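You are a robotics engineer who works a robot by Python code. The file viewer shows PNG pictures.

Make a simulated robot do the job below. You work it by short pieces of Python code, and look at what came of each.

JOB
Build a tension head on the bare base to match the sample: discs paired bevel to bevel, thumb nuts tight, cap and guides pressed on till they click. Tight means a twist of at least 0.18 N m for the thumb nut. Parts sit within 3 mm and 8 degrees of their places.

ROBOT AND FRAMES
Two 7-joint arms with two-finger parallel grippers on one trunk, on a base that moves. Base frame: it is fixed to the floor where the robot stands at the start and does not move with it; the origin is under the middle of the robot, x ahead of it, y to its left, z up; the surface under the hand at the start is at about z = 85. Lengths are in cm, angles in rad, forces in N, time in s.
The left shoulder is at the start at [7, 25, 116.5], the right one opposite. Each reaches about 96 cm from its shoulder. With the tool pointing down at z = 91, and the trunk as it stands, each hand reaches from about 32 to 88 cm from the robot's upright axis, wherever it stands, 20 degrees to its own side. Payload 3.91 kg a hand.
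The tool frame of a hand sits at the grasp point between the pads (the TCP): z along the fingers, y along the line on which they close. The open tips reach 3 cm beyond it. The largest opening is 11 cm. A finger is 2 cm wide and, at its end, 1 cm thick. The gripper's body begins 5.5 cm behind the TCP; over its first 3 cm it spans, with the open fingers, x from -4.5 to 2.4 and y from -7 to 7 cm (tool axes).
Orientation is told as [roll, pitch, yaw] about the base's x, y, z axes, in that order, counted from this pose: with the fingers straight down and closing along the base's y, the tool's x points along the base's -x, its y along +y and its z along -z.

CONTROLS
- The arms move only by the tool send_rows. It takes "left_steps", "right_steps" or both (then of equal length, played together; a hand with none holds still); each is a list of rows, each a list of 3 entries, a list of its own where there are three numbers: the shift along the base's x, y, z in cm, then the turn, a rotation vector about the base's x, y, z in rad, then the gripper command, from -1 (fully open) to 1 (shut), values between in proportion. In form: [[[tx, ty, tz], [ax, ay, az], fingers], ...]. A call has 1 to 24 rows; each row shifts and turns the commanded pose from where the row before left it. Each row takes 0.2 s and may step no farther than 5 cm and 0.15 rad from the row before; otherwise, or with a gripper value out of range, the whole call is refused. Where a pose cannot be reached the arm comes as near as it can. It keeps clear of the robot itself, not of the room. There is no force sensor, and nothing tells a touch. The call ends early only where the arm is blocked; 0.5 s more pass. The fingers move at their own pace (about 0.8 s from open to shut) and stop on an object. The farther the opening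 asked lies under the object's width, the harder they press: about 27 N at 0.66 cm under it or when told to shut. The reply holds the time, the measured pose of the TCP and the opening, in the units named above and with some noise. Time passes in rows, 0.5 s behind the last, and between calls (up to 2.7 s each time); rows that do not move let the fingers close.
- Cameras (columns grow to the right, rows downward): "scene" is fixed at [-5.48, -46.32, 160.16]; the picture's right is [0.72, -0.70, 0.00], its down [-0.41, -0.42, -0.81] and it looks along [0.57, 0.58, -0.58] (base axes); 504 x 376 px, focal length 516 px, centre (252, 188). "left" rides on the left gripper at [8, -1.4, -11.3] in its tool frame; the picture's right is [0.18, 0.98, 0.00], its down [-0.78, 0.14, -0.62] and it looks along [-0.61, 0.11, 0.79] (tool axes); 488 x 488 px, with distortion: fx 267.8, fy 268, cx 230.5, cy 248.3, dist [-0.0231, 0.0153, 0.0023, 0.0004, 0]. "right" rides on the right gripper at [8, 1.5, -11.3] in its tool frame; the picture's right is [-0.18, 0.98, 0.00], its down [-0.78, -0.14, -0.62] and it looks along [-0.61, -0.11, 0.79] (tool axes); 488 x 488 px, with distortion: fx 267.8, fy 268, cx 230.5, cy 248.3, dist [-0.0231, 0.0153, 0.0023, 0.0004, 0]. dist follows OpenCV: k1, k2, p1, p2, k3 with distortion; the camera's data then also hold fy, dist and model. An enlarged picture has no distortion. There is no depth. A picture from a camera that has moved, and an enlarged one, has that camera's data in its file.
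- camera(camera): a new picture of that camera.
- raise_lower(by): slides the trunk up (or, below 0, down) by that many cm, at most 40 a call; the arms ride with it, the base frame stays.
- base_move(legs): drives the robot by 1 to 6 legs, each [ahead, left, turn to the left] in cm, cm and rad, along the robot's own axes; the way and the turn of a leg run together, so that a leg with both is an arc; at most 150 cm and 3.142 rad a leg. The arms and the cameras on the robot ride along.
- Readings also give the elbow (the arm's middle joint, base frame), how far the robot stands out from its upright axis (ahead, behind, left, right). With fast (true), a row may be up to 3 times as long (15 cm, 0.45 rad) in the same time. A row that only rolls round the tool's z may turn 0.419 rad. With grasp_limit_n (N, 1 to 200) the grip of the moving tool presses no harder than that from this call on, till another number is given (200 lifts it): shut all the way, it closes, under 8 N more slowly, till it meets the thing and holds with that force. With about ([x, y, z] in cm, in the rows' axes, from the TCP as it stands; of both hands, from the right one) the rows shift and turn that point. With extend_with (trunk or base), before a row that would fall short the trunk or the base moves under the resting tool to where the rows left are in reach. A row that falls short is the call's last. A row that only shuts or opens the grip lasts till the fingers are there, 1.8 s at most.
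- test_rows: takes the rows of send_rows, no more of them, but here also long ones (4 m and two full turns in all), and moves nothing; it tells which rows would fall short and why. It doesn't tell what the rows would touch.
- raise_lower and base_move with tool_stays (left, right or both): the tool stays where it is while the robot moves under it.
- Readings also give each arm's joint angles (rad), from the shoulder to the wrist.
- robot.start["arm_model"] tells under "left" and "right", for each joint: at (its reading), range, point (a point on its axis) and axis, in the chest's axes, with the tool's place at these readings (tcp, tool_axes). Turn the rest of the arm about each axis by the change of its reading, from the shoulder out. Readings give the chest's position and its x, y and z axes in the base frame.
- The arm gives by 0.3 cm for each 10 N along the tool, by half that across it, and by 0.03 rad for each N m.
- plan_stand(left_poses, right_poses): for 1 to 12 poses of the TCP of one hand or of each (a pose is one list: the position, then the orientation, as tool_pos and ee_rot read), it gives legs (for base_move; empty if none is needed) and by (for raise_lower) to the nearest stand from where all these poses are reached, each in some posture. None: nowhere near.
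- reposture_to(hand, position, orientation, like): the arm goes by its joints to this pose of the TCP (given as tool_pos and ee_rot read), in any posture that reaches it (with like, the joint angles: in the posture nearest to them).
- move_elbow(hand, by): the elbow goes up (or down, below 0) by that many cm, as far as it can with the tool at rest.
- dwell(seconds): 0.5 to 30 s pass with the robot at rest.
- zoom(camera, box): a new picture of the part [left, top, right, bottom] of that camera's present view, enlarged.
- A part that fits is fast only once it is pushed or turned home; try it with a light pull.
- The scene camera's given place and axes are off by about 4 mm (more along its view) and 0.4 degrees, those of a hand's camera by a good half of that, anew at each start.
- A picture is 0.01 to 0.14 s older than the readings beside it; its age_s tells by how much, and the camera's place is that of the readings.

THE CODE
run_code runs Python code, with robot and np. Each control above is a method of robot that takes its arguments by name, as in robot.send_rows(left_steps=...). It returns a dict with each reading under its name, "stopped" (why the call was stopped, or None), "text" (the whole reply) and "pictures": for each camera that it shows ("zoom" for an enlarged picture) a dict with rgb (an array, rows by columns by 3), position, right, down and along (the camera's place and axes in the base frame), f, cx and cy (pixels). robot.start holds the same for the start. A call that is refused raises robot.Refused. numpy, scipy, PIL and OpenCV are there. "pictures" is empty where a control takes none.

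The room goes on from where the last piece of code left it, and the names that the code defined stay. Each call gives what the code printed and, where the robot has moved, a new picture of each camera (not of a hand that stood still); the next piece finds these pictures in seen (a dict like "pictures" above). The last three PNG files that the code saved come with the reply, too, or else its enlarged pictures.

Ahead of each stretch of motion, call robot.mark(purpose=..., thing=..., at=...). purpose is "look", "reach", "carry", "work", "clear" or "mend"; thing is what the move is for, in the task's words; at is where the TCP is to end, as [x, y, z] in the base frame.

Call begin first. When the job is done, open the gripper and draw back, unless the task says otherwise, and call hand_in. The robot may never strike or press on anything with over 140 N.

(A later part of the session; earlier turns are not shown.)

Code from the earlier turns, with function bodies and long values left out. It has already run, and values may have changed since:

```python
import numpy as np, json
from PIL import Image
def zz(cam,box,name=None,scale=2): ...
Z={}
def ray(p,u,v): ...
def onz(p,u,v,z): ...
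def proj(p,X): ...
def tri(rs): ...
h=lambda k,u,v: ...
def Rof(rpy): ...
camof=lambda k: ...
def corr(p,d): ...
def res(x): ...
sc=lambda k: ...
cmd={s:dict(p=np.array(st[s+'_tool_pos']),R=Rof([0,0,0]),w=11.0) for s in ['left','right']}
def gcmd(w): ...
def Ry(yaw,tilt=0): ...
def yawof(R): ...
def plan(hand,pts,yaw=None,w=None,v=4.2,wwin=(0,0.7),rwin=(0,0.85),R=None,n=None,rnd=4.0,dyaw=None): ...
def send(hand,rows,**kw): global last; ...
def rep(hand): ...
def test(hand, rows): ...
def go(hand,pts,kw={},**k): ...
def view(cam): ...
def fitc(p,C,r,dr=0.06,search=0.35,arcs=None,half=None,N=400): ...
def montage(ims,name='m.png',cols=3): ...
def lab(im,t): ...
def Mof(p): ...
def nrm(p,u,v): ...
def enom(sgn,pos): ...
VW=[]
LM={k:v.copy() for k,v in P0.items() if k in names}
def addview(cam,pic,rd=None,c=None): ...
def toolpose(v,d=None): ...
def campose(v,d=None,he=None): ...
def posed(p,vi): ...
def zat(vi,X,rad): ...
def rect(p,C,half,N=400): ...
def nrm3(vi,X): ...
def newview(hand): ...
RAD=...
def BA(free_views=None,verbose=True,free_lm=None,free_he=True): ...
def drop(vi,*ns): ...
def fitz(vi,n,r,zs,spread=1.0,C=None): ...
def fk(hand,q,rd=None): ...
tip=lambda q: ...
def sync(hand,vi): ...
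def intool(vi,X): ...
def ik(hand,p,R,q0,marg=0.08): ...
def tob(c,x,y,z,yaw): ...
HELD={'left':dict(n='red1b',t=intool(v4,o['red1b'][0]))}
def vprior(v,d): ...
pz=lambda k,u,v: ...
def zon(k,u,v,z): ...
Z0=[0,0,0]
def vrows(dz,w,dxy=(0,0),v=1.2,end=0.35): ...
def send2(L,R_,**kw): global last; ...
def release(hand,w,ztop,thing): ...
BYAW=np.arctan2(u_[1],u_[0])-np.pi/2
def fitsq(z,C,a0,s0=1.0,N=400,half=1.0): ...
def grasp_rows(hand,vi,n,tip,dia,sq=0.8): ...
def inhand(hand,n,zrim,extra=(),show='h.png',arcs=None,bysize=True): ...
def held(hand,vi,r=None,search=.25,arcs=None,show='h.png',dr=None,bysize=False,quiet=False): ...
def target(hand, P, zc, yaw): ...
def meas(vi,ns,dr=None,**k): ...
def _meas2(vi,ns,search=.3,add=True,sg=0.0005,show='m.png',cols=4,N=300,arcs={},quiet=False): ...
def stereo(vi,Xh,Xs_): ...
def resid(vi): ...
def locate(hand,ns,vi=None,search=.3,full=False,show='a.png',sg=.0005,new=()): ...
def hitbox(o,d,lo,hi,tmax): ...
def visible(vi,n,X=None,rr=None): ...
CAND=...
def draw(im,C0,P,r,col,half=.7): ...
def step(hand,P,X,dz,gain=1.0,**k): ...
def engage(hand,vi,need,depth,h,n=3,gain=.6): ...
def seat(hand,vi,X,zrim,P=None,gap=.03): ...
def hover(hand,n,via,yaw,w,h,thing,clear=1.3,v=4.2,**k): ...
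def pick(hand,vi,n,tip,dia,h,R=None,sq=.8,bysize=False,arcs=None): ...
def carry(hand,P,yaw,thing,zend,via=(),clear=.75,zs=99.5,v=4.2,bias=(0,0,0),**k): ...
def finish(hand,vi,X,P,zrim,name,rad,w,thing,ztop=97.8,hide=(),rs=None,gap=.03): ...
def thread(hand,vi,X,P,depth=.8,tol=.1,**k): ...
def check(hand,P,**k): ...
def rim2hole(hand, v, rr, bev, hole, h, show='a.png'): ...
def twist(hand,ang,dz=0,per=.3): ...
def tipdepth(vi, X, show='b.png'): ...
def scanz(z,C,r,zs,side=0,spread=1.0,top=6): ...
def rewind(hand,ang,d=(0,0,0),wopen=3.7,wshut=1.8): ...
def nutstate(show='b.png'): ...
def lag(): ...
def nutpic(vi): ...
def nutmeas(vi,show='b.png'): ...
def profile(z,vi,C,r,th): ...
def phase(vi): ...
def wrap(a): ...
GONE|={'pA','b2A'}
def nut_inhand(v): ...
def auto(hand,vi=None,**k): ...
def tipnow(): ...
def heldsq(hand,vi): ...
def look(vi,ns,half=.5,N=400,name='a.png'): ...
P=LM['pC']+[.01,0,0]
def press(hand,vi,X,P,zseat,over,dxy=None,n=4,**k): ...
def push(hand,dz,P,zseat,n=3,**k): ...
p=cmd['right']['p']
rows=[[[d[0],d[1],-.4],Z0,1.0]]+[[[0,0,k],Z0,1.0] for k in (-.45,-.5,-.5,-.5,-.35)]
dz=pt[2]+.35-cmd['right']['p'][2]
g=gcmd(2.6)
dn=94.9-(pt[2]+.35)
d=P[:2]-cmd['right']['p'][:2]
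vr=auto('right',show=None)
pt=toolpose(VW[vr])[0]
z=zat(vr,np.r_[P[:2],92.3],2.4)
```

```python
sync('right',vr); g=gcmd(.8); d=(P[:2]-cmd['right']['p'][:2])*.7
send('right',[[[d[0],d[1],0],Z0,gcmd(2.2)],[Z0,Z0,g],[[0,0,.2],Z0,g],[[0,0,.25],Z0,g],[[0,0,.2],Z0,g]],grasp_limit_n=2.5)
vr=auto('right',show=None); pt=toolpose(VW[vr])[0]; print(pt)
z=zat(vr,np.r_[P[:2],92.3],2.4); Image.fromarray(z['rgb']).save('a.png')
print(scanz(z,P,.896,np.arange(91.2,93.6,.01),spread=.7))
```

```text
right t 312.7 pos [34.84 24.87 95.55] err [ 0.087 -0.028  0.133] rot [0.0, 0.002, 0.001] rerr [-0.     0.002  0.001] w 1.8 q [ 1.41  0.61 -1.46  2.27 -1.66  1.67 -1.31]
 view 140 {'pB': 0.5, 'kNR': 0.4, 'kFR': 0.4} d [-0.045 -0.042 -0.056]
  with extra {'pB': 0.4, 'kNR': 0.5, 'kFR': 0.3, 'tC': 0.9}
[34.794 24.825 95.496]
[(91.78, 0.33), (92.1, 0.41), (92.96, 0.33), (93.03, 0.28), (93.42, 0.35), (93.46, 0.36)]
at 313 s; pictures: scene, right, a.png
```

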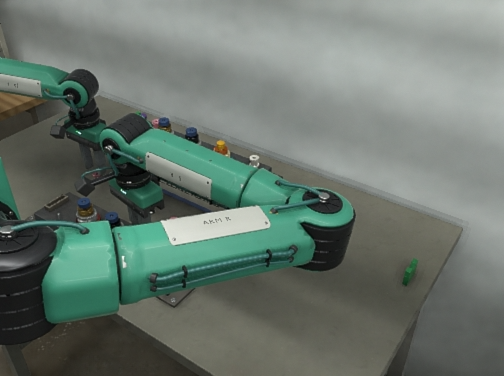

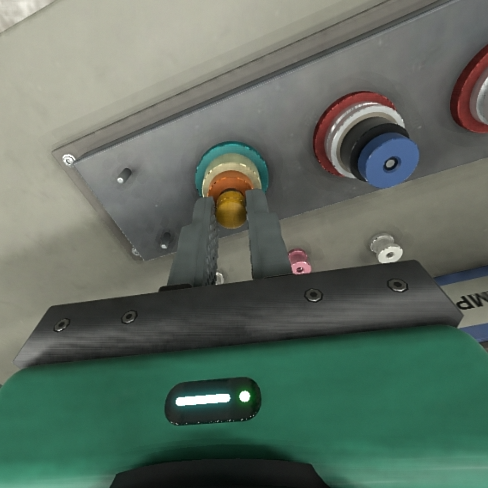

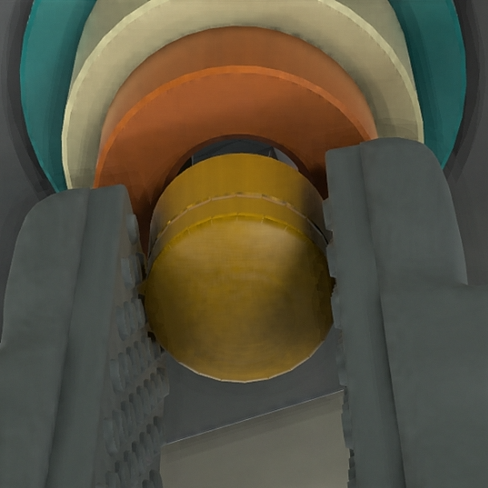

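```python
print(CAND,GONE); print({k:(LM[k],RAD[k]) for k in ['pink1','pink2','white1','white2','nPL','nWL','nPR','nWR']})
EXTRA={}
vl=auto('left',new=['pink2']); print(toolpose(VW[vl])[0],LM['pink2'])
Image.fromarray(VW[vl]['pic']['rgb']).save('l.png')
z=zat(vl,LM['pink2'],2.4); Image.fromarray(z['rgb']).save('b.png')
```

```text
['pA', 'pB', 'fA', 'fB', 'tC', 'kNR', 'kNL', 'kFR', 'kFL', 'pink1', 'pink2', 'white1', 'white2', 'brass1', 'brass2', 'discU1', 'discU2', 'discD1', 'discD2', 'nut1', 'nut2', 'black', 'cream', 'uA', 'uB', 'dA', 'dB', 'bA', 'b2A', 'sB', 'cC', 'oC'] {'cC', 'b2A', 'cream', 'dB', 'discD1', 'cap', 'fA', 'uB', 'bA', 'nut2', 'nut1', 'red1b', 'tC', 'discU1', 'oC', 'orange', 'discU2', 'red2', 'discD2', 'teal', 'uA', 'brass2', 'brass1', 'dA', 'fB', 'red1', 'sB', 'black'}
{'pink1': (array([45.845, 29.746, 86.969]), 1.105), 'pink2': (array([43.551, 57.932, 86.971]), 1.105), 'white1': (array([47.215, 20.708, 86.97 ]), 1.105), 'white2': (array([45.389, 38.212, 86.968]), 1.105), 'nPL': (array([33.582, 47.745, 89.425]), 0.158), 'nWL': (array([27.683, 46.668, 89.425]), 0.158), 'nPR': (array([33.086, 17.458, 89.426]), 0.158), 'nWR': (array([38.981, 18.551, 89.426]), 0.158)}
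 view 141 {'kFL': 0.1} d [-0.032  0.01   0.041]
pink2 d [-0.005 -0.01   0.   ] r 1.095
[43.338 57.915 91.311] [43.551 57.931 86.971]
at 313 s; pictures: n.png, l.png, b.png
```

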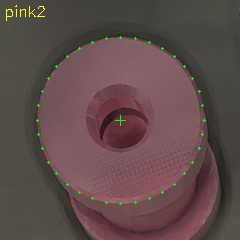

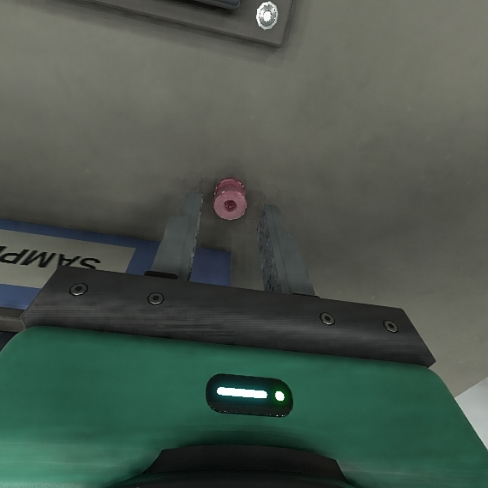

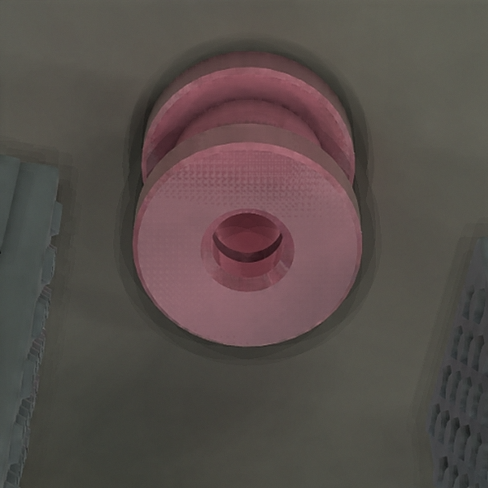

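```python
robot.mark(purpose='reach',thing='pink guide',at=[43.6,57.9,88.1])
vl=pick('left',vl,'pink2',.27,2.2,2.16)
print(rim2hole('left',vl,1.1,.04,.45,2.2))
```

```text
left t 314.5 pos [43.7  57.87 88.05] err [ 0.149 -0.061 -0.03 ] rot [-0.002, 0.002, 0.179] rerr [-0.002  0.002 -0.003] w 2.1 q [ 1.49  0.82 -1.71  1.88 -1.68  1.4  -2.06]
held pink2 world [43.631 57.82  86.971] tool [ 0.065 -0.     1.078] moved [ 0.068 -0.003  0.   ] r 1.098 dz by size -0.074
grip ok True tips over table 0.24
rim [43.629 57.819 86.971] r 1.098 by size [43.641 57.823 86.951] hole [43.668 57.833 86.991] r 0.431
[0.027 0.006 1.058]
-0.01972076586696403
at 315 s; pictures: scene, left, h.png, a.png
```

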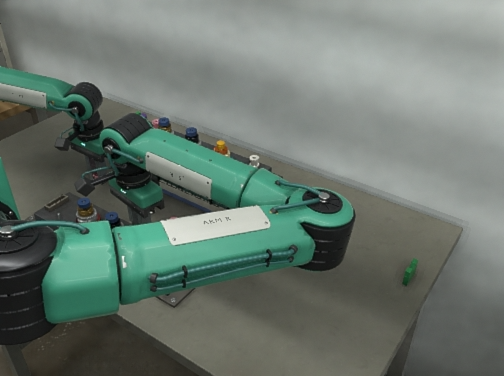

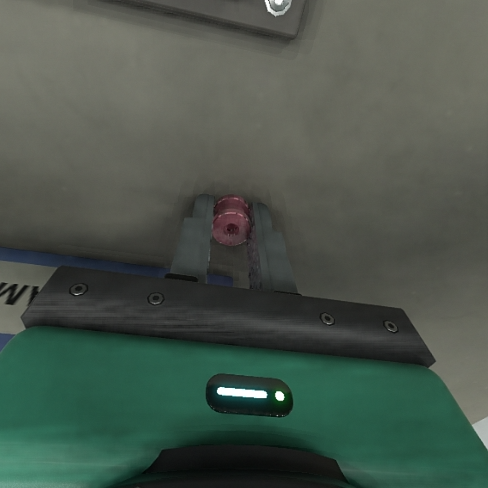

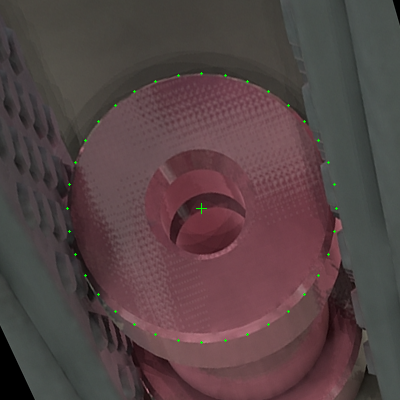

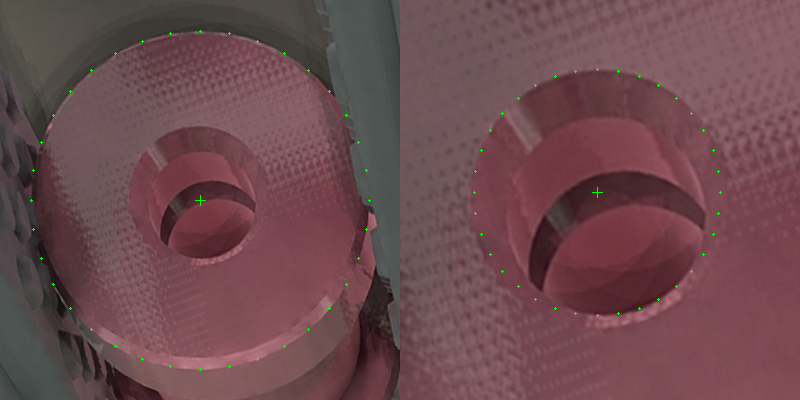

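```python
RAD['holeT']=.43; HELD['left']['t']=np.array([.045,.002,1.03])
PL=LM['nPL'].copy()
carry('left',PL,BYAW,'pink guide',90.0,zs=95.5)
vl=auto('left'); XL,t=held('left',vl,dr=0); print('off',PL-XL)
Image.fromarray(VW[vl]['pic']['rgb']).save('l.png')
look(vl,['nPL','nWL'])
```

```text
left t 316.5 pos [33.55 47.94 93.39] err [-0.077  0.189 -0.015] rot [-0.002, 0.004, 0.179] rerr [-0.003  0.004 -0.003] w 2.1 q [ 1.57  0.73 -1.68  2.22 -1.64  1.49 -1.65]
 view 143 {'pA': 0.1} d [-0.003 -0.068  0.046]
held holeT world [33.501 47.87  92.406] tool [0.04  0.008 1.03 ] moved [-0.005  0.006 -0.   ] r 0.430 dz by size 0.000
off [ 0.082 -0.126 -2.981]
at 317 s; pictures: scene, left, h.png, l.png, a.png
```

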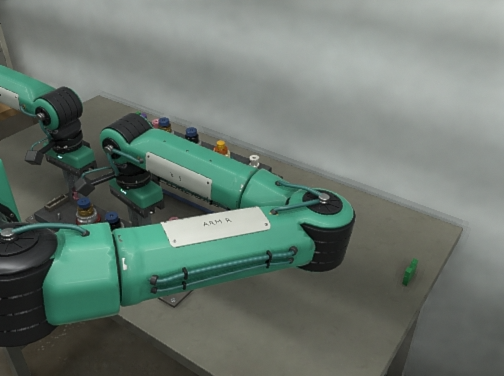

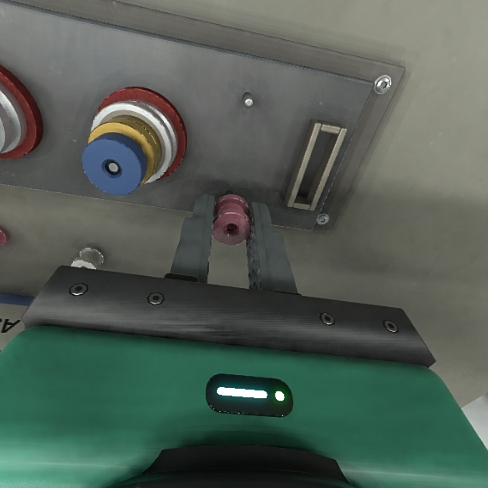

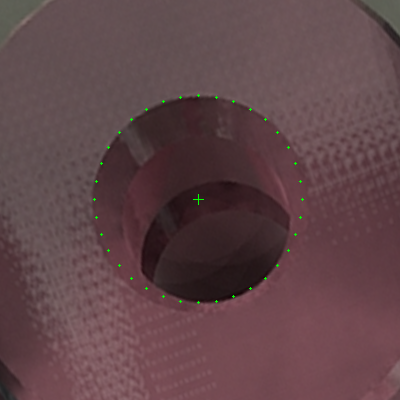

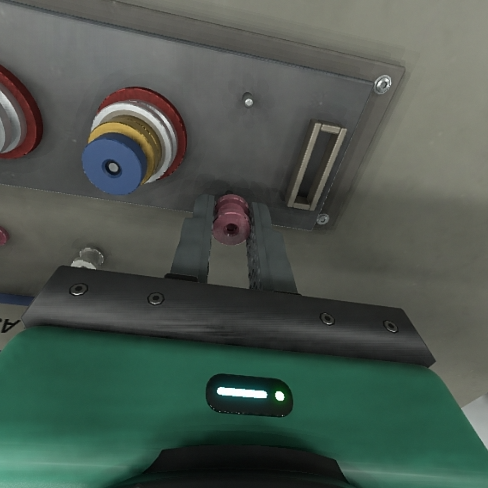

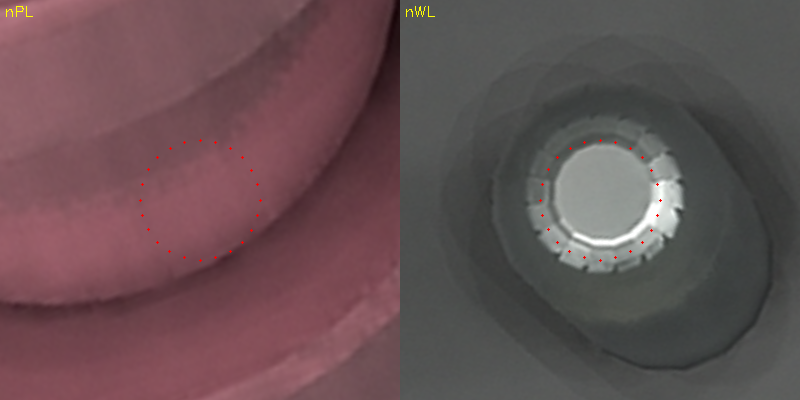

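```python
print({n:round(visible(vl,n),2) for n in ['kNL','kFL','pA','fA','white2']})
EXTRA={'kNL':(None,.001),'kFL':(None,.001),'fA':((-1.0,1.2),.001)}
vl=auto('left',vi=vl); XL,t=held('left',vl,dr=0); print('off',PL-XL)
look(vl,['pA','nWL','kNL','kFL'],half=.7,N=300)
Z['slot1']=zat(vl,[29.5,53.5,89.0],3.6); Image.fromarray(Z['slot1']['rgb']).resize((976,976),Image.LANCZOS).save('b.png')
```

```text
{'kNL': np.float64(0.83), 'kFL': np.float64(0.67), 'pA': np.float64(1.0), 'fA': np.float64(1.0), 'white2': np.float64(0.0)}
 view 143 {'pA': 0.1} d [-0.004 -0.068  0.046]
  with extra {'pA': 0.4, 'kNL': 0.5, 'kFL': 0.7, 'fA': 0.7}
held holeT world [33.481 47.88  92.44 ] tool [0.04  0.007 1.03 ] moved [-0.005  0.005 -0.   ] r 0.430 dz by size 0.000
off [ 0.102 -0.135 -3.015]
at 317 s; pictures: h.png, a.png, b.png
```

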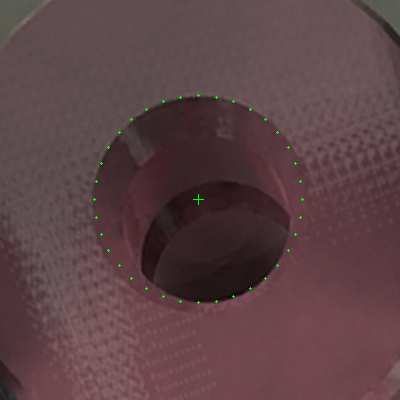

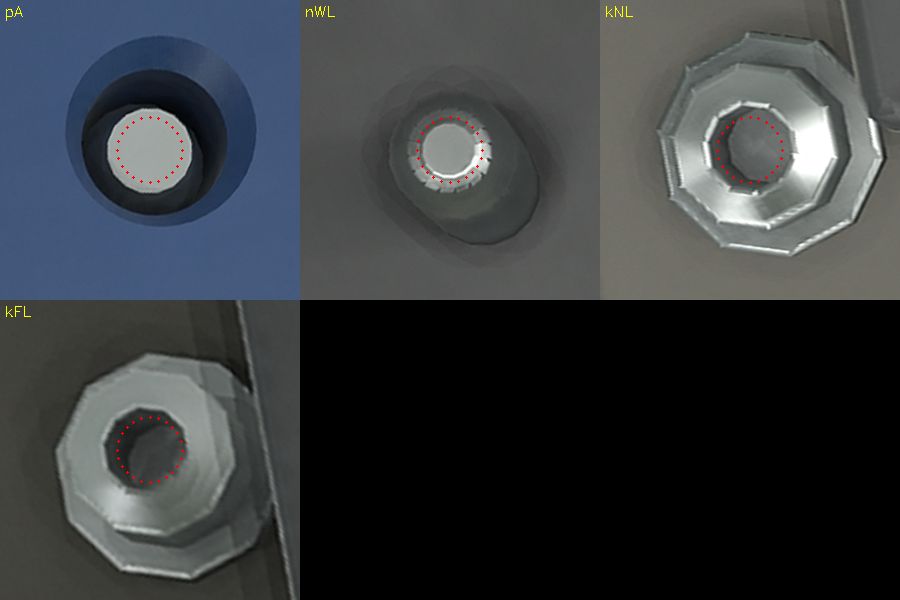

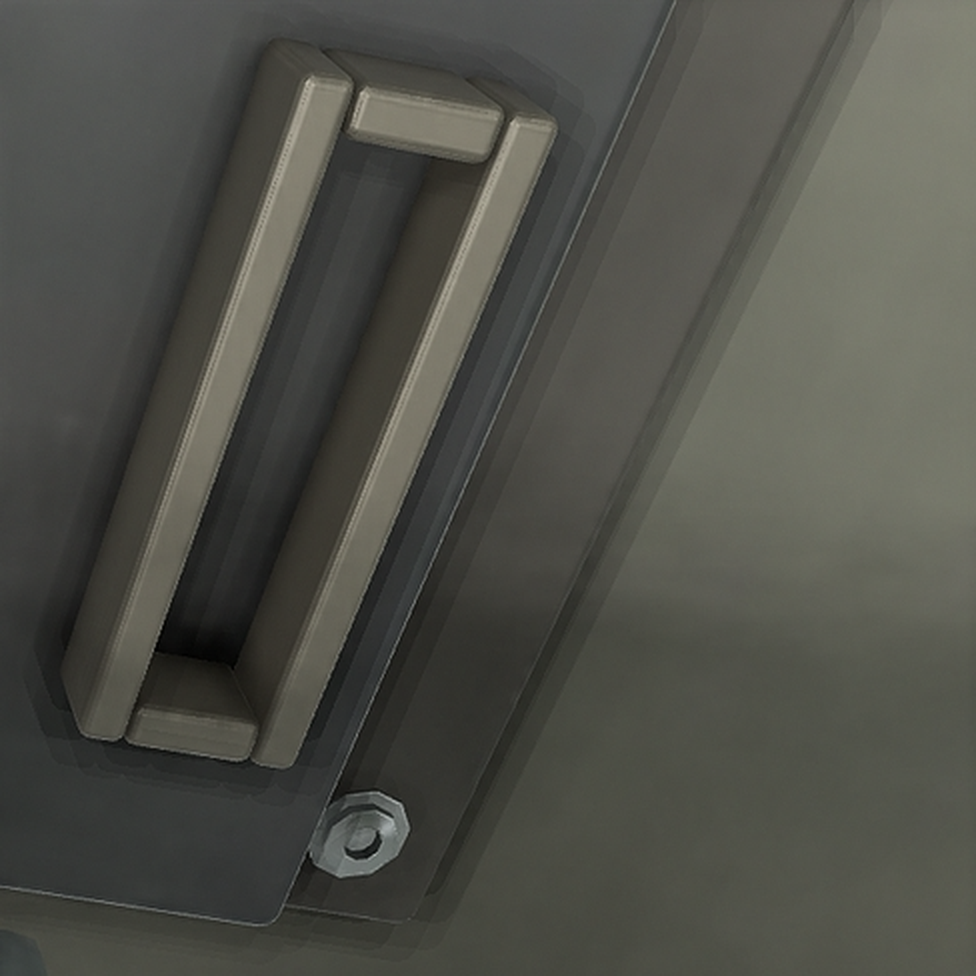

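```python
sync('left',vl); HELD['left']['t']=t
vl,XL,ok=thread('left',vl,XL,PL,depth=1.0,tol=.1,dr=0); print(ok,XL)
z=zat(vl,np.r_[PL[:2],89.0],2.6); Image.fromarray(z['rgb']).save('a.png')
```

```text
left t 317.2 pos [33.52 47.74 92.88] err [-0.078 -0.047 -0.025] rot [-0.002, 0.004, 0.179] rerr [-0.003  0.004 -0.003] w 2.1 q [ 1.56  0.73 -1.68  2.22 -1.65  1.48 -1.65]
 view 144 {'pA': 0.4, 'kNL': 0.2} d [0.066 0.068 0.047]
  with extra {'pA': 0.5, 'kNL': 0.5, 'kFL': 0.9, 'fA': 0.3}
  asked [ 0.071 -0.095 -0.565] got [ 0.064 -0.078 -0.55 ] off [ 0.038 -0.057 -2.465] slip [-0.    -0.001 -0.   ]
left t 318.3 pos [33.56 47.74 91.76] err [-0.049 -0.037  0.105] rot [-0.002, 0.0, 0.179] rerr [-0.002 -0.    -0.003] w 2.1 q [ 1.54  0.72 -1.7   2.22 -1.68  1.47 -1.64]
 view 145 {'pA': 0.1} d [0.018 0.04  0.016]
  with extra {'pA': 0.3, 'kNL': 0.3, 'kFL': 1.1, 'fA': 0.4}
held holeT world [33.561 47.761 90.7  ] tool [0.04  0.006 1.03 ] moved [-0.001 -0.001  0.   ] r 0.430 dz by size 0.000
off [ 0.022 -0.016 -1.275] short 0.08
True [33.561 47.761 90.7  ]
at 318 s; pictures: scene, left, h.png, a.png
```

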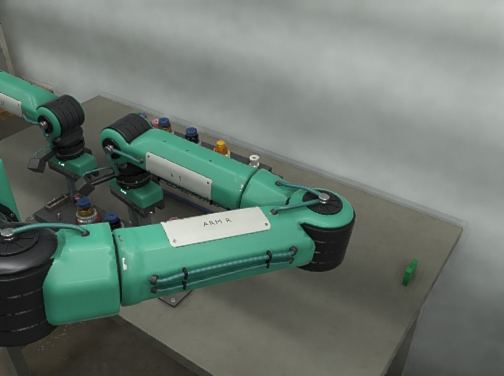

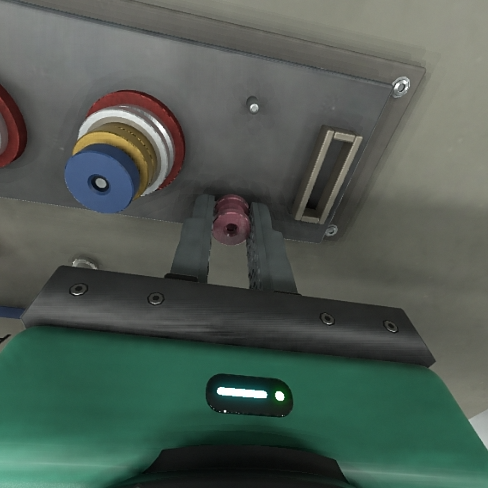

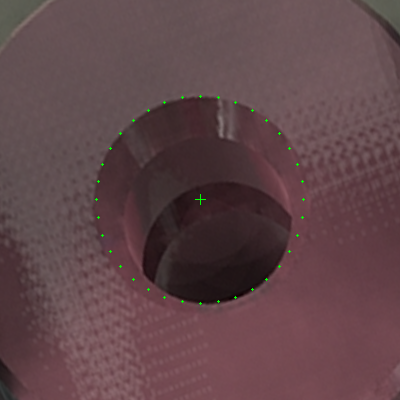

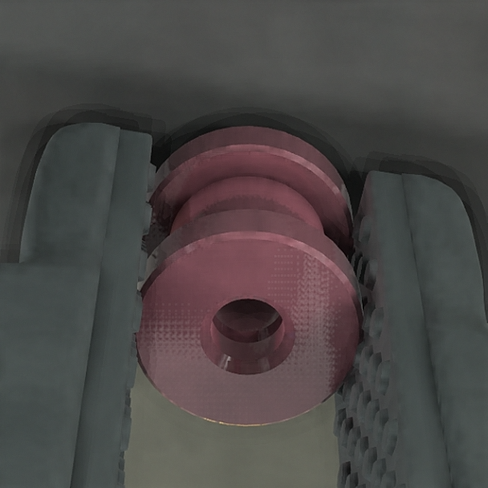

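```python
robot.mark(purpose='work',thing='pink guide',at=[33.6,47.8,91.0])
vl,XL=press('left',vl,XL,PL,90.0,.05,n=2,dr=0)
print(toolpose(VW[vl])[0],cmd['left']['p'])
z=zat(vl,np.r_[PL[:2],89.0],2.6); Image.fromarray(z['rgb']).save('a.png')
```

```text
left t 319.2 pos [33.64 47.79 91.  ] err [0.028 0.034 0.02 ] rot [0.001, 0.003, 0.181] rerr [ 0.     0.003 -0.001] w 2.1 q [ 1.54  0.72 -1.72  2.21 -1.69  1.45 -1.64]
 view 146 {'pA': 0.0} d [ 0.033 -0.023  0.032]
  with extra {'pA': 0.1, 'kNL': 0.5, 'kFL': 0.9, 'fA': 0.5}
held holeT world [33.619 47.777 90.018] tool [0.04 0.01 1.03] moved [-0.     0.003  0.   ] r 0.430 dz by size 0.000
above seat 0.018 off [-0.037 -0.032] force ~2 N
[33.664 47.772 91.048] [33.612 47.756 90.98 ]
at 319 s; pictures: scene, left, h.png, a.png
```

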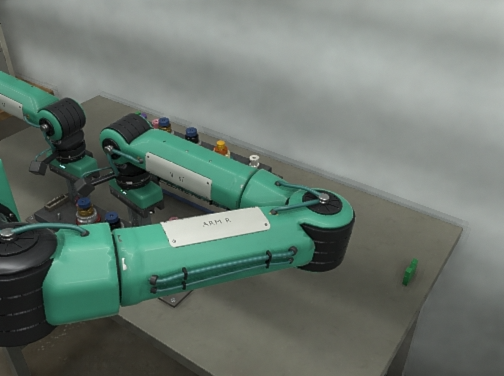

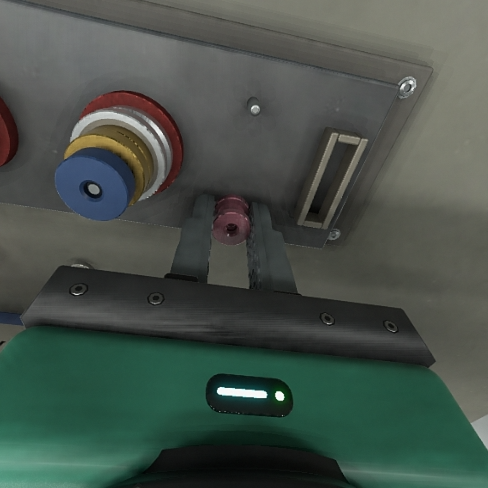

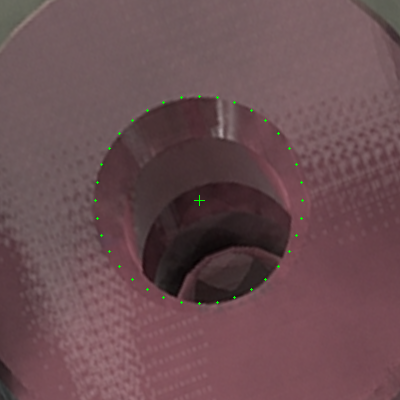

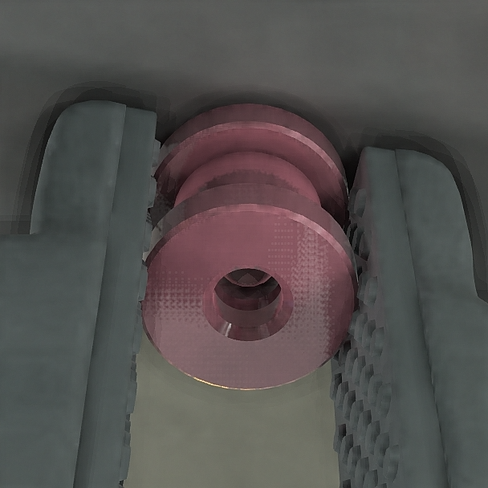

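```python
imgs=[HELD['left']['im']]
vl,XL=push('left',-.42,PL,90.0,n=2,dr=0); imgs.append(HELD['left']['im']); print(toolpose(VW[vl])[0],cmd['left']['p'])
vl,XL=push('left',-.45,PL,90.0,n=2,dr=0); imgs.append(HELD['left']['im']); print(toolpose(VW[vl])[0],cmd['left']['p'])
montage(imgs,'b.png')
z=zat(vl,np.r_[PL[:2],89.0],2.6); Image.fromarray(z['rgb']).save('a.png')
```

```text
left t 319.7 pos [33.64 47.79 91.  ] err [0.028 0.034 0.44 ] rot [0.001, 0.003, 0.181] rerr [ 0.     0.003 -0.001] w 2.1 q [ 1.54  0.72 -1.72  2.21 -1.69  1.45 -1.65]
 view 147 {'pA': 0.0} d [ 0.031 -0.023  0.032]
  with extra {'pA': 0.1, 'kNL': 0.5, 'kFL': 0.8, 'fA': 0.5}
held holeT world [33.619 47.777 90.018] tool [0.04  0.011 1.03 ] moved [-0.001  0.003  0.   ] r 0.430 dz by size 0.000
above seat 0.018 off [-0.036 -0.032] tcp z 91.05
[33.662 47.772 91.048] [33.612 47.756 90.56 ]
left t 320.3 pos [33.64 47.78 91.  ] err [0.028 0.024 0.89 ] rot [0.001, 0.003, 0.181] rerr [ 0.     0.003 -0.001] w 2.1 q [ 1.54  0.72 -1.72  2.21 -1.69  1.45 -1.65]
 view 148 {'pA': 0.0} d [ 0.032 -0.014  0.029]
  with extra {'pA': 0.1, 'kNL': 0.4, 'kFL': 0.8, 'fA': 0.5}
held holeT world [33.621 47.779 90.01 ] tool [0.04  0.015 1.03 ] moved [-0.     0.008  0.   ] r 0.430 dz by size 0.000
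above seat 0.010 off [-0.038 -0.035] tcp z 91.04
[33.666 47.77  91.04 ] [33.612 47.756 90.11 ]
at 320 s; pictures: scene, h.png, b.png, a.png
```

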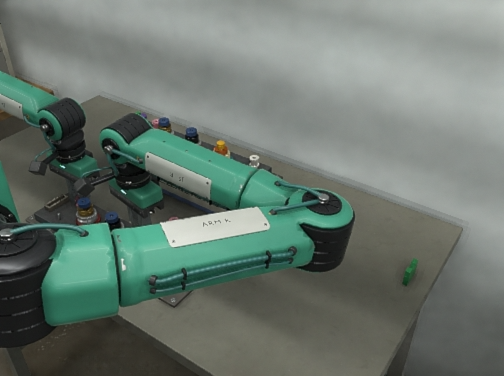

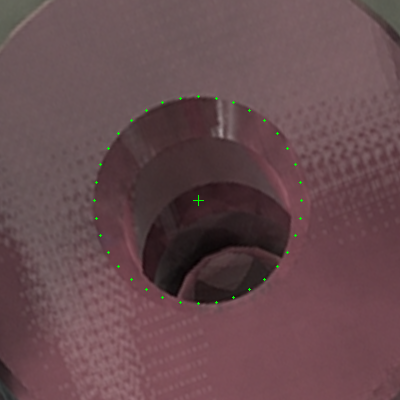

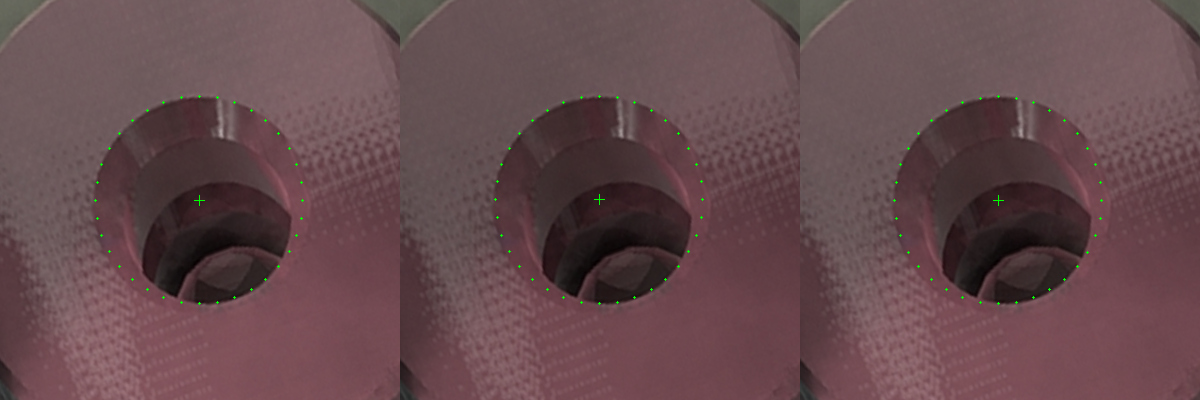

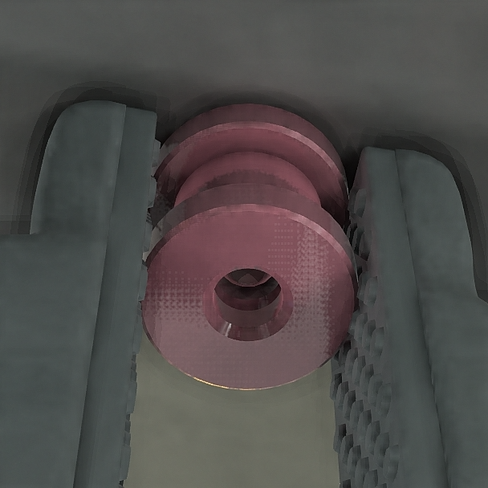

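```python
g=gcmd(cmd['left']['w']); dz=toolpose(VW[vl])[0][2]-cmd['left']['p'][2]
send('left',[[[0,0,dz*.5],Z0,g],[[0,0,dz*.35],Z0,g]])
send('left',[[Z0,Z0,g],[Z0,Z0,g],[[0,0,.15],Z0,g],[[0,0,.15],Z0,g],[[0,0,.15],Z0,g]],grasp_limit_n=1)
vl=auto('left',show=None); pt=toolpose(VW[vl])[0]; print(pt,cmd['left']['p'])
z=zat(vl,np.r_[PL[:2],89.0],2.6); Image.fromarray(z['rgb']).save('a.png')
def gtop(vi,P,zs=np.arange(89.8,91.0,.02),name='b.png'):
    # height of a guide's top on its pin: the hole's centre must lie on the pin's axis
    z=zat(vi,np.r_[P[:2],90.2],1.2); cp=campose(VW[vi])[0]
    X,r,im=fitc(z,np.r_[P[:2],90.15],.43,dr=.02,search=.4,N=400,half=1.0); Image.fromarray(im).save(name)
    d=X-cp; s=((P-cp)[:2]@d[:2])/(d[:2]@d[:2]); Q=cp+s*d
    return Q,r*s
print(gtop(vl,PL))
```

```text
left t 321.0 pos [33.65 47.79 91.  ] err [0.038 0.034 0.099] rot [0.001, 0.005, 0.181] rerr [ 0.     0.005 -0.001] w 2.1 q [ 1.54  0.72 -1.72  2.21 -1.69  1.45 -1.65]
left t 322.6 pos [33.68 47.77 91.06] err [ 0.068  0.014 -0.291] rot [-0.002, 0.001, 0.179] rerr [-0.002  0.001 -0.003] w 2.17 q [ 1.54  0.72 -1.72  2.22 -1.69  1.45 -1.65]
 view 149 {'pA': 0.0} d [ 0.018 -0.01  -0.001]
  with extra {'pA': 0.4, 'kNL': 0.5, 'kFL': 0.6, 'fA': 1.0}
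[33.664 47.778 91.107] [33.612 47.756 91.351]
(array([33.577, 47.759, 90.093]), np.float64(0.42761163789177026))
at 323 s; pictures: scene, a.png, b.png
```

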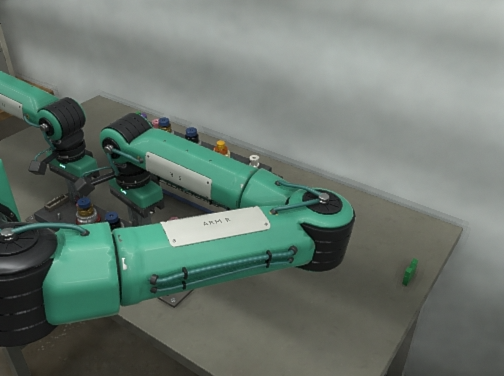

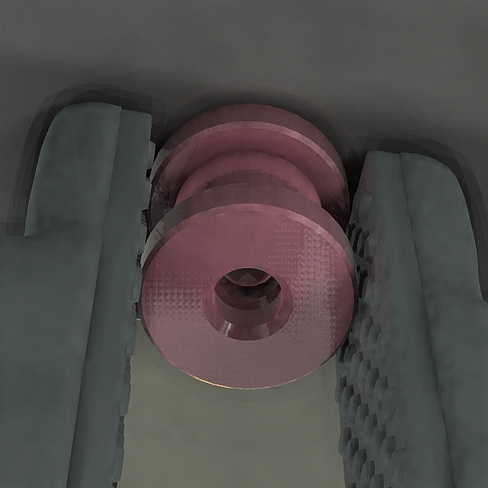

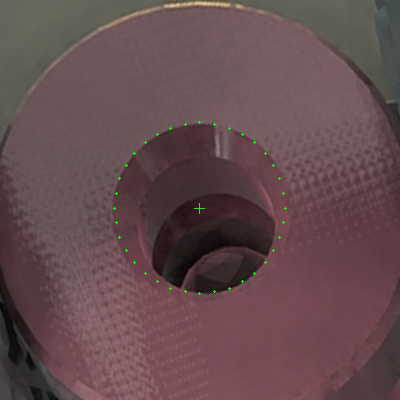

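```python
send('left',[[[0,0,.17],Z0,g],[[0,0,.18],Z0,g]])
vl=auto('left',show=None); pt=toolpose(VW[vl])[0]; print(pt,cmd['left']['p'])
z=zat(vl,np.r_[PL[:2],89.0],2.6); Image.fromarray(z['rgb']).save('a.png')
print(gtop(vl,PL))
```

```text
left t 323.3 pos [33.62 47.64 91.4 ] err [ 0.008 -0.116 -0.301] rot [-0.002, 0.001, 0.179] rerr [-0.002  0.001 -0.003] w 2.18 q [ 1.55  0.72 -1.71  2.22 -1.68  1.46 -1.64]
 view 150 {'pA': 0.2} d [ 0.05   0.1   -0.022]
  with extra {'pA': 0.7, 'kNL': 0.6, 'kFL': 0.5, 'fA': 1.3}
[33.615 47.768 91.455] [33.612 47.756 91.701]
(array([33.577, 47.761, 90.1  ]), np.float64(0.4275907226650503))
at 323 s; pictures: scene, left, a.png, b.png
```

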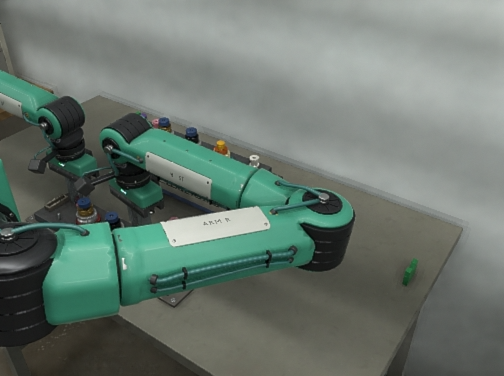

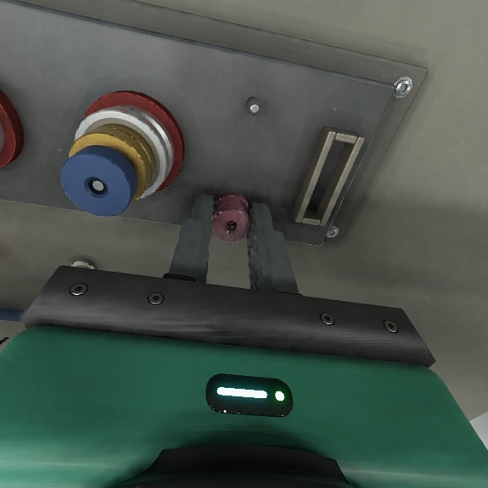

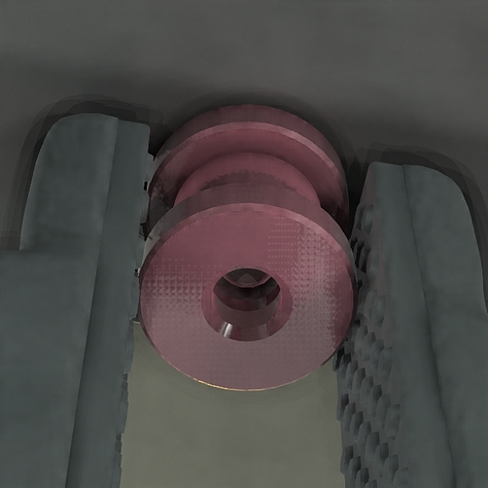

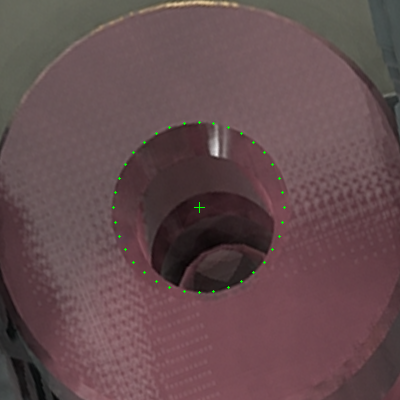

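```python
send('left',[[Z0,Z0,g],[Z0,Z0,g],[[0,0,.15],Z0,g],[[0,0,.2],Z0,g]],grasp_limit_n=2.5)
vl=auto('left',show=None); pt=toolpose(VW[vl])[0]; print(pt,cmd['left']['p'])
z=zat(vl,np.r_[PL[:2],89.0],2.6); Image.fromarray(z['rgb']).save('a.png')
print(gtop(vl,PL))
```

```text
left t 324.4 pos [33.61 47.8  91.72] err [-0.002  0.044 -0.331] rot [-0.002, 0.001, 0.179] rerr [-0.002  0.001 -0.003] w 2.17 q [ 1.55  0.72 -1.7   2.22 -1.67  1.46 -1.64]
 view 151 {'pA': 0.1} d [ 0.013 -0.026  0.09 ]
  with extra {'pA': 0.6, 'kNL': 0.7, 'kFL': 1.1, 'fA': 0.4}
[33.613 47.774 91.807] [33.612 47.756 92.051]
(array([33.578, 47.756, 90.11 ]), np.float64(0.42625907573113203))
at 324 s; pictures: scene, left, a.png, b.png
```

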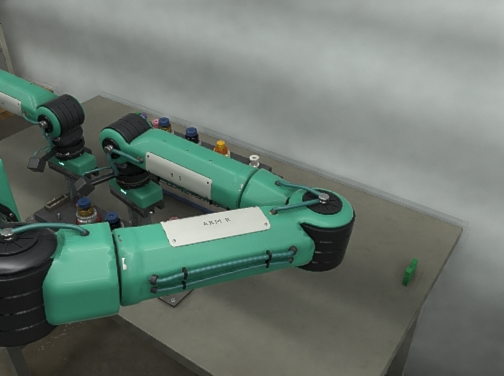

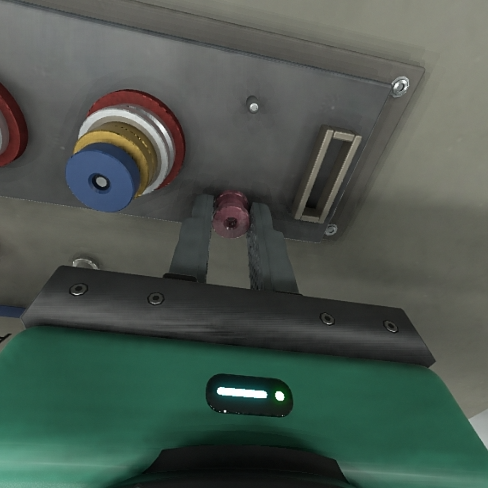

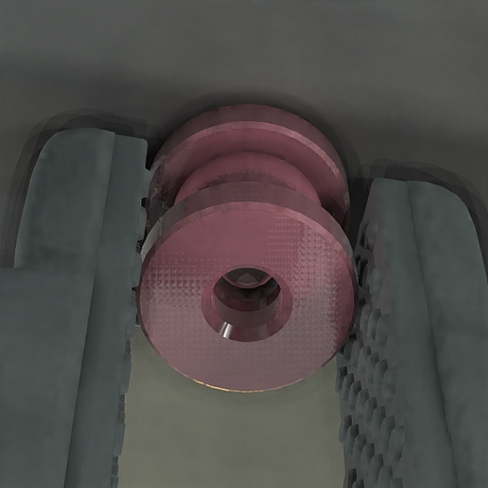

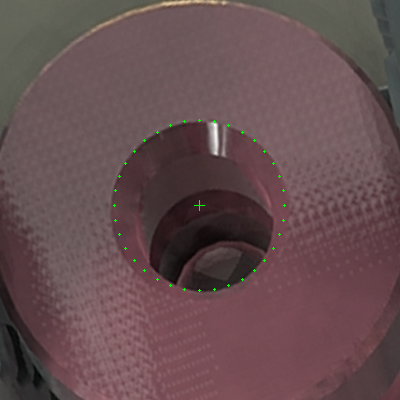

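```python
sync('left',vl); p=cmd['left']['p']; robot.mark(purpose='clear',thing='pink guide',at=[33.6,47.8,97.5])
g=gcmd(3.6); dz=97.5-p[2]
send('left',[[Z0,Z0,g]]+[[[0,0,dz*k],Z0,g] for k in (.15,.45,.4)],grasp_limit_n=200); HELD['left']=None
vl=auto('left',show=None); print(toolpose(VW[vl])[0]); print(gtop(vl,PL))
Z['slot2']=zat(vl,[29.5,53.5,89.0],3.6)
LM['gPL']=np.r_[33.60,47.77,90.0]
EXL=dict(EXTRA); EXTRA={'tC':((-1.2,1.2),.001)}
# cap: measure its place in the hand while still on the post
vr=auto('right',show=None); pt,Rt=toolpose(VW[vr]); 
HELD['right']=dict(n='cap',t=Rt.T@(np.r_[P[:2],92.10-.06+1.25]-pt),h=1.25,R=.9); print(HELD['right']['t'])
X,t=held('right',vr,dr=0); X2,t2=held('right',vr,bysize=True)
```

```text
left t 326.1 pos [33.87 47.59 97.53] err [ 0.257 -0.184  0.03 ] rot [-0.004, 0.001, 0.179] rerr [-0.004  0.    -0.003] w 3.56 q [ 1.64  0.73 -1.62  2.22 -1.54  1.53 -1.65]
 view 152 {'pA': 0.8, 'kNL': 0.8, 'kFL': 0.6, 'pink1': 0.1, 'white2': 1.0} d [-0.115  0.05   0.103]
  with extra {'pA': 0.6, 'pink1': 0.2, 'white2': 0.9, 'kNL': 0.8, 'kFL': 0.4, 'fA': 0.3}
[33.757 47.64  97.631]
(array([33.583, 47.744, 90.162]), np.float64(0.4146518591089555))
 view 153 {'pB': 0.2, 'kNR': 0.6, 'kFR': 0.8} d [ 0.073 -0.024 -0.032]
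  with extra {'pB': 0.1, 'kNR': 0.7, 'kFR': 0.7, 'tC': 0.8}
[0.018 0.057 2.18 ]
held cap world [34.804 24.78  93.29 ] tool [-0.008 -0.041  2.18 ] moved [-0.026 -0.098  0.   ] r 0.896 dz by size 0.000
held cap world [34.72  24.82  93.434] tool [ 0.077 -0.     2.036] moved [ 0.058 -0.058 -0.144] r 0.906 dz by size 0.144
at 326 s; pictures: scene, left, b.png, h.png
```

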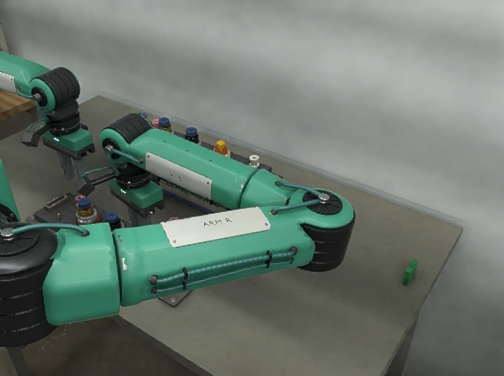

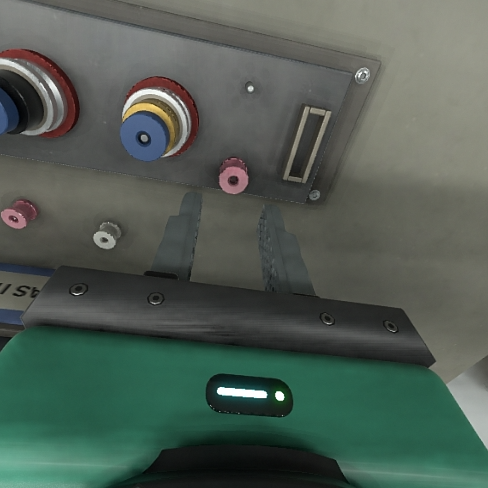

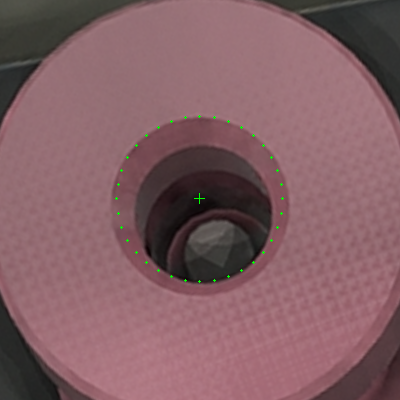

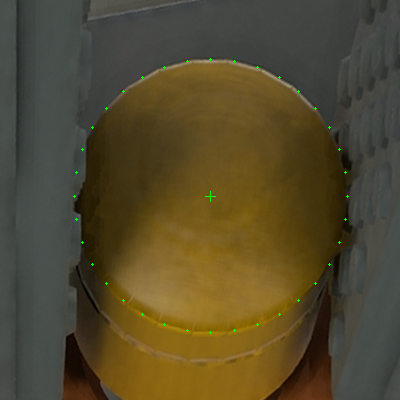

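```python
robot.mark(purpose='mend',thing='cap',at=[34.8,24.9,95.1])
HELD['right']['t']=np.array([.02,-.02,2.13]); sync('right',vr); g=gcmd(.8); d=P[:2]-cmd['right']['p'][:2]+[.02,.02]
send('right',[[Z0,Z0,g],[[0,0,.6],Z0,g],[[0,0,1.5],Z0,g],[[0,0,1.1],Z0,g],[Z0,Z0,g],[[d[0],d[1],-1.2],Z0,g],[[0,0,-.9],Z0,g]],grasp_limit_n=200)
vr,X=check('right',P,dr=0); print('gap',X[2]-1.25-P[2])
z=zat(vr,np.r_[P[:2],92.6],2.0); Image.fromarray(z['rgb']).resize((900,900),Image.LANCZOS).save('a.png')
print(scanz(z,X,.896,np.arange(92.5,95,.01),spread=.7),X)
```

```text
right t 328.0 pos [34.71 24.86 96.53] err [-0.088 -0.038 -0.04 ] rot [-0.002, 0.004, 0.003] rerr [-0.002  0.004  0.003] w 1.68 q [ 1.44  0.6  -1.45  2.27 -1.63  1.68 -1.31]
 view 154 {'pB': 0.3, 'kNR': 0.3, 'kFR': 0.6} d [ 0.062 -0.044  0.038]
  with extra {'pB': 0.2, 'kNR': 0.4, 'kFR': 0.6, 'tC': 0.8}
held cap world [34.721 24.802 94.44 ] tool [ 0.043 -0.009  2.13 ] moved [0.023 0.011 0.   ] r 0.896 dz by size 0.000
off [ 0.057  0.076 -1.881]
gap 0.6311460608722257
[(93.22, 0.55), (94.07, 0.39), (94.13, 0.4), (94.42, 0.3), (94.47, 0.38), (94.57, 0.41)] [34.721 24.802 94.44 ]
at 328 s; pictures: scene, right, h.png, a.png
```

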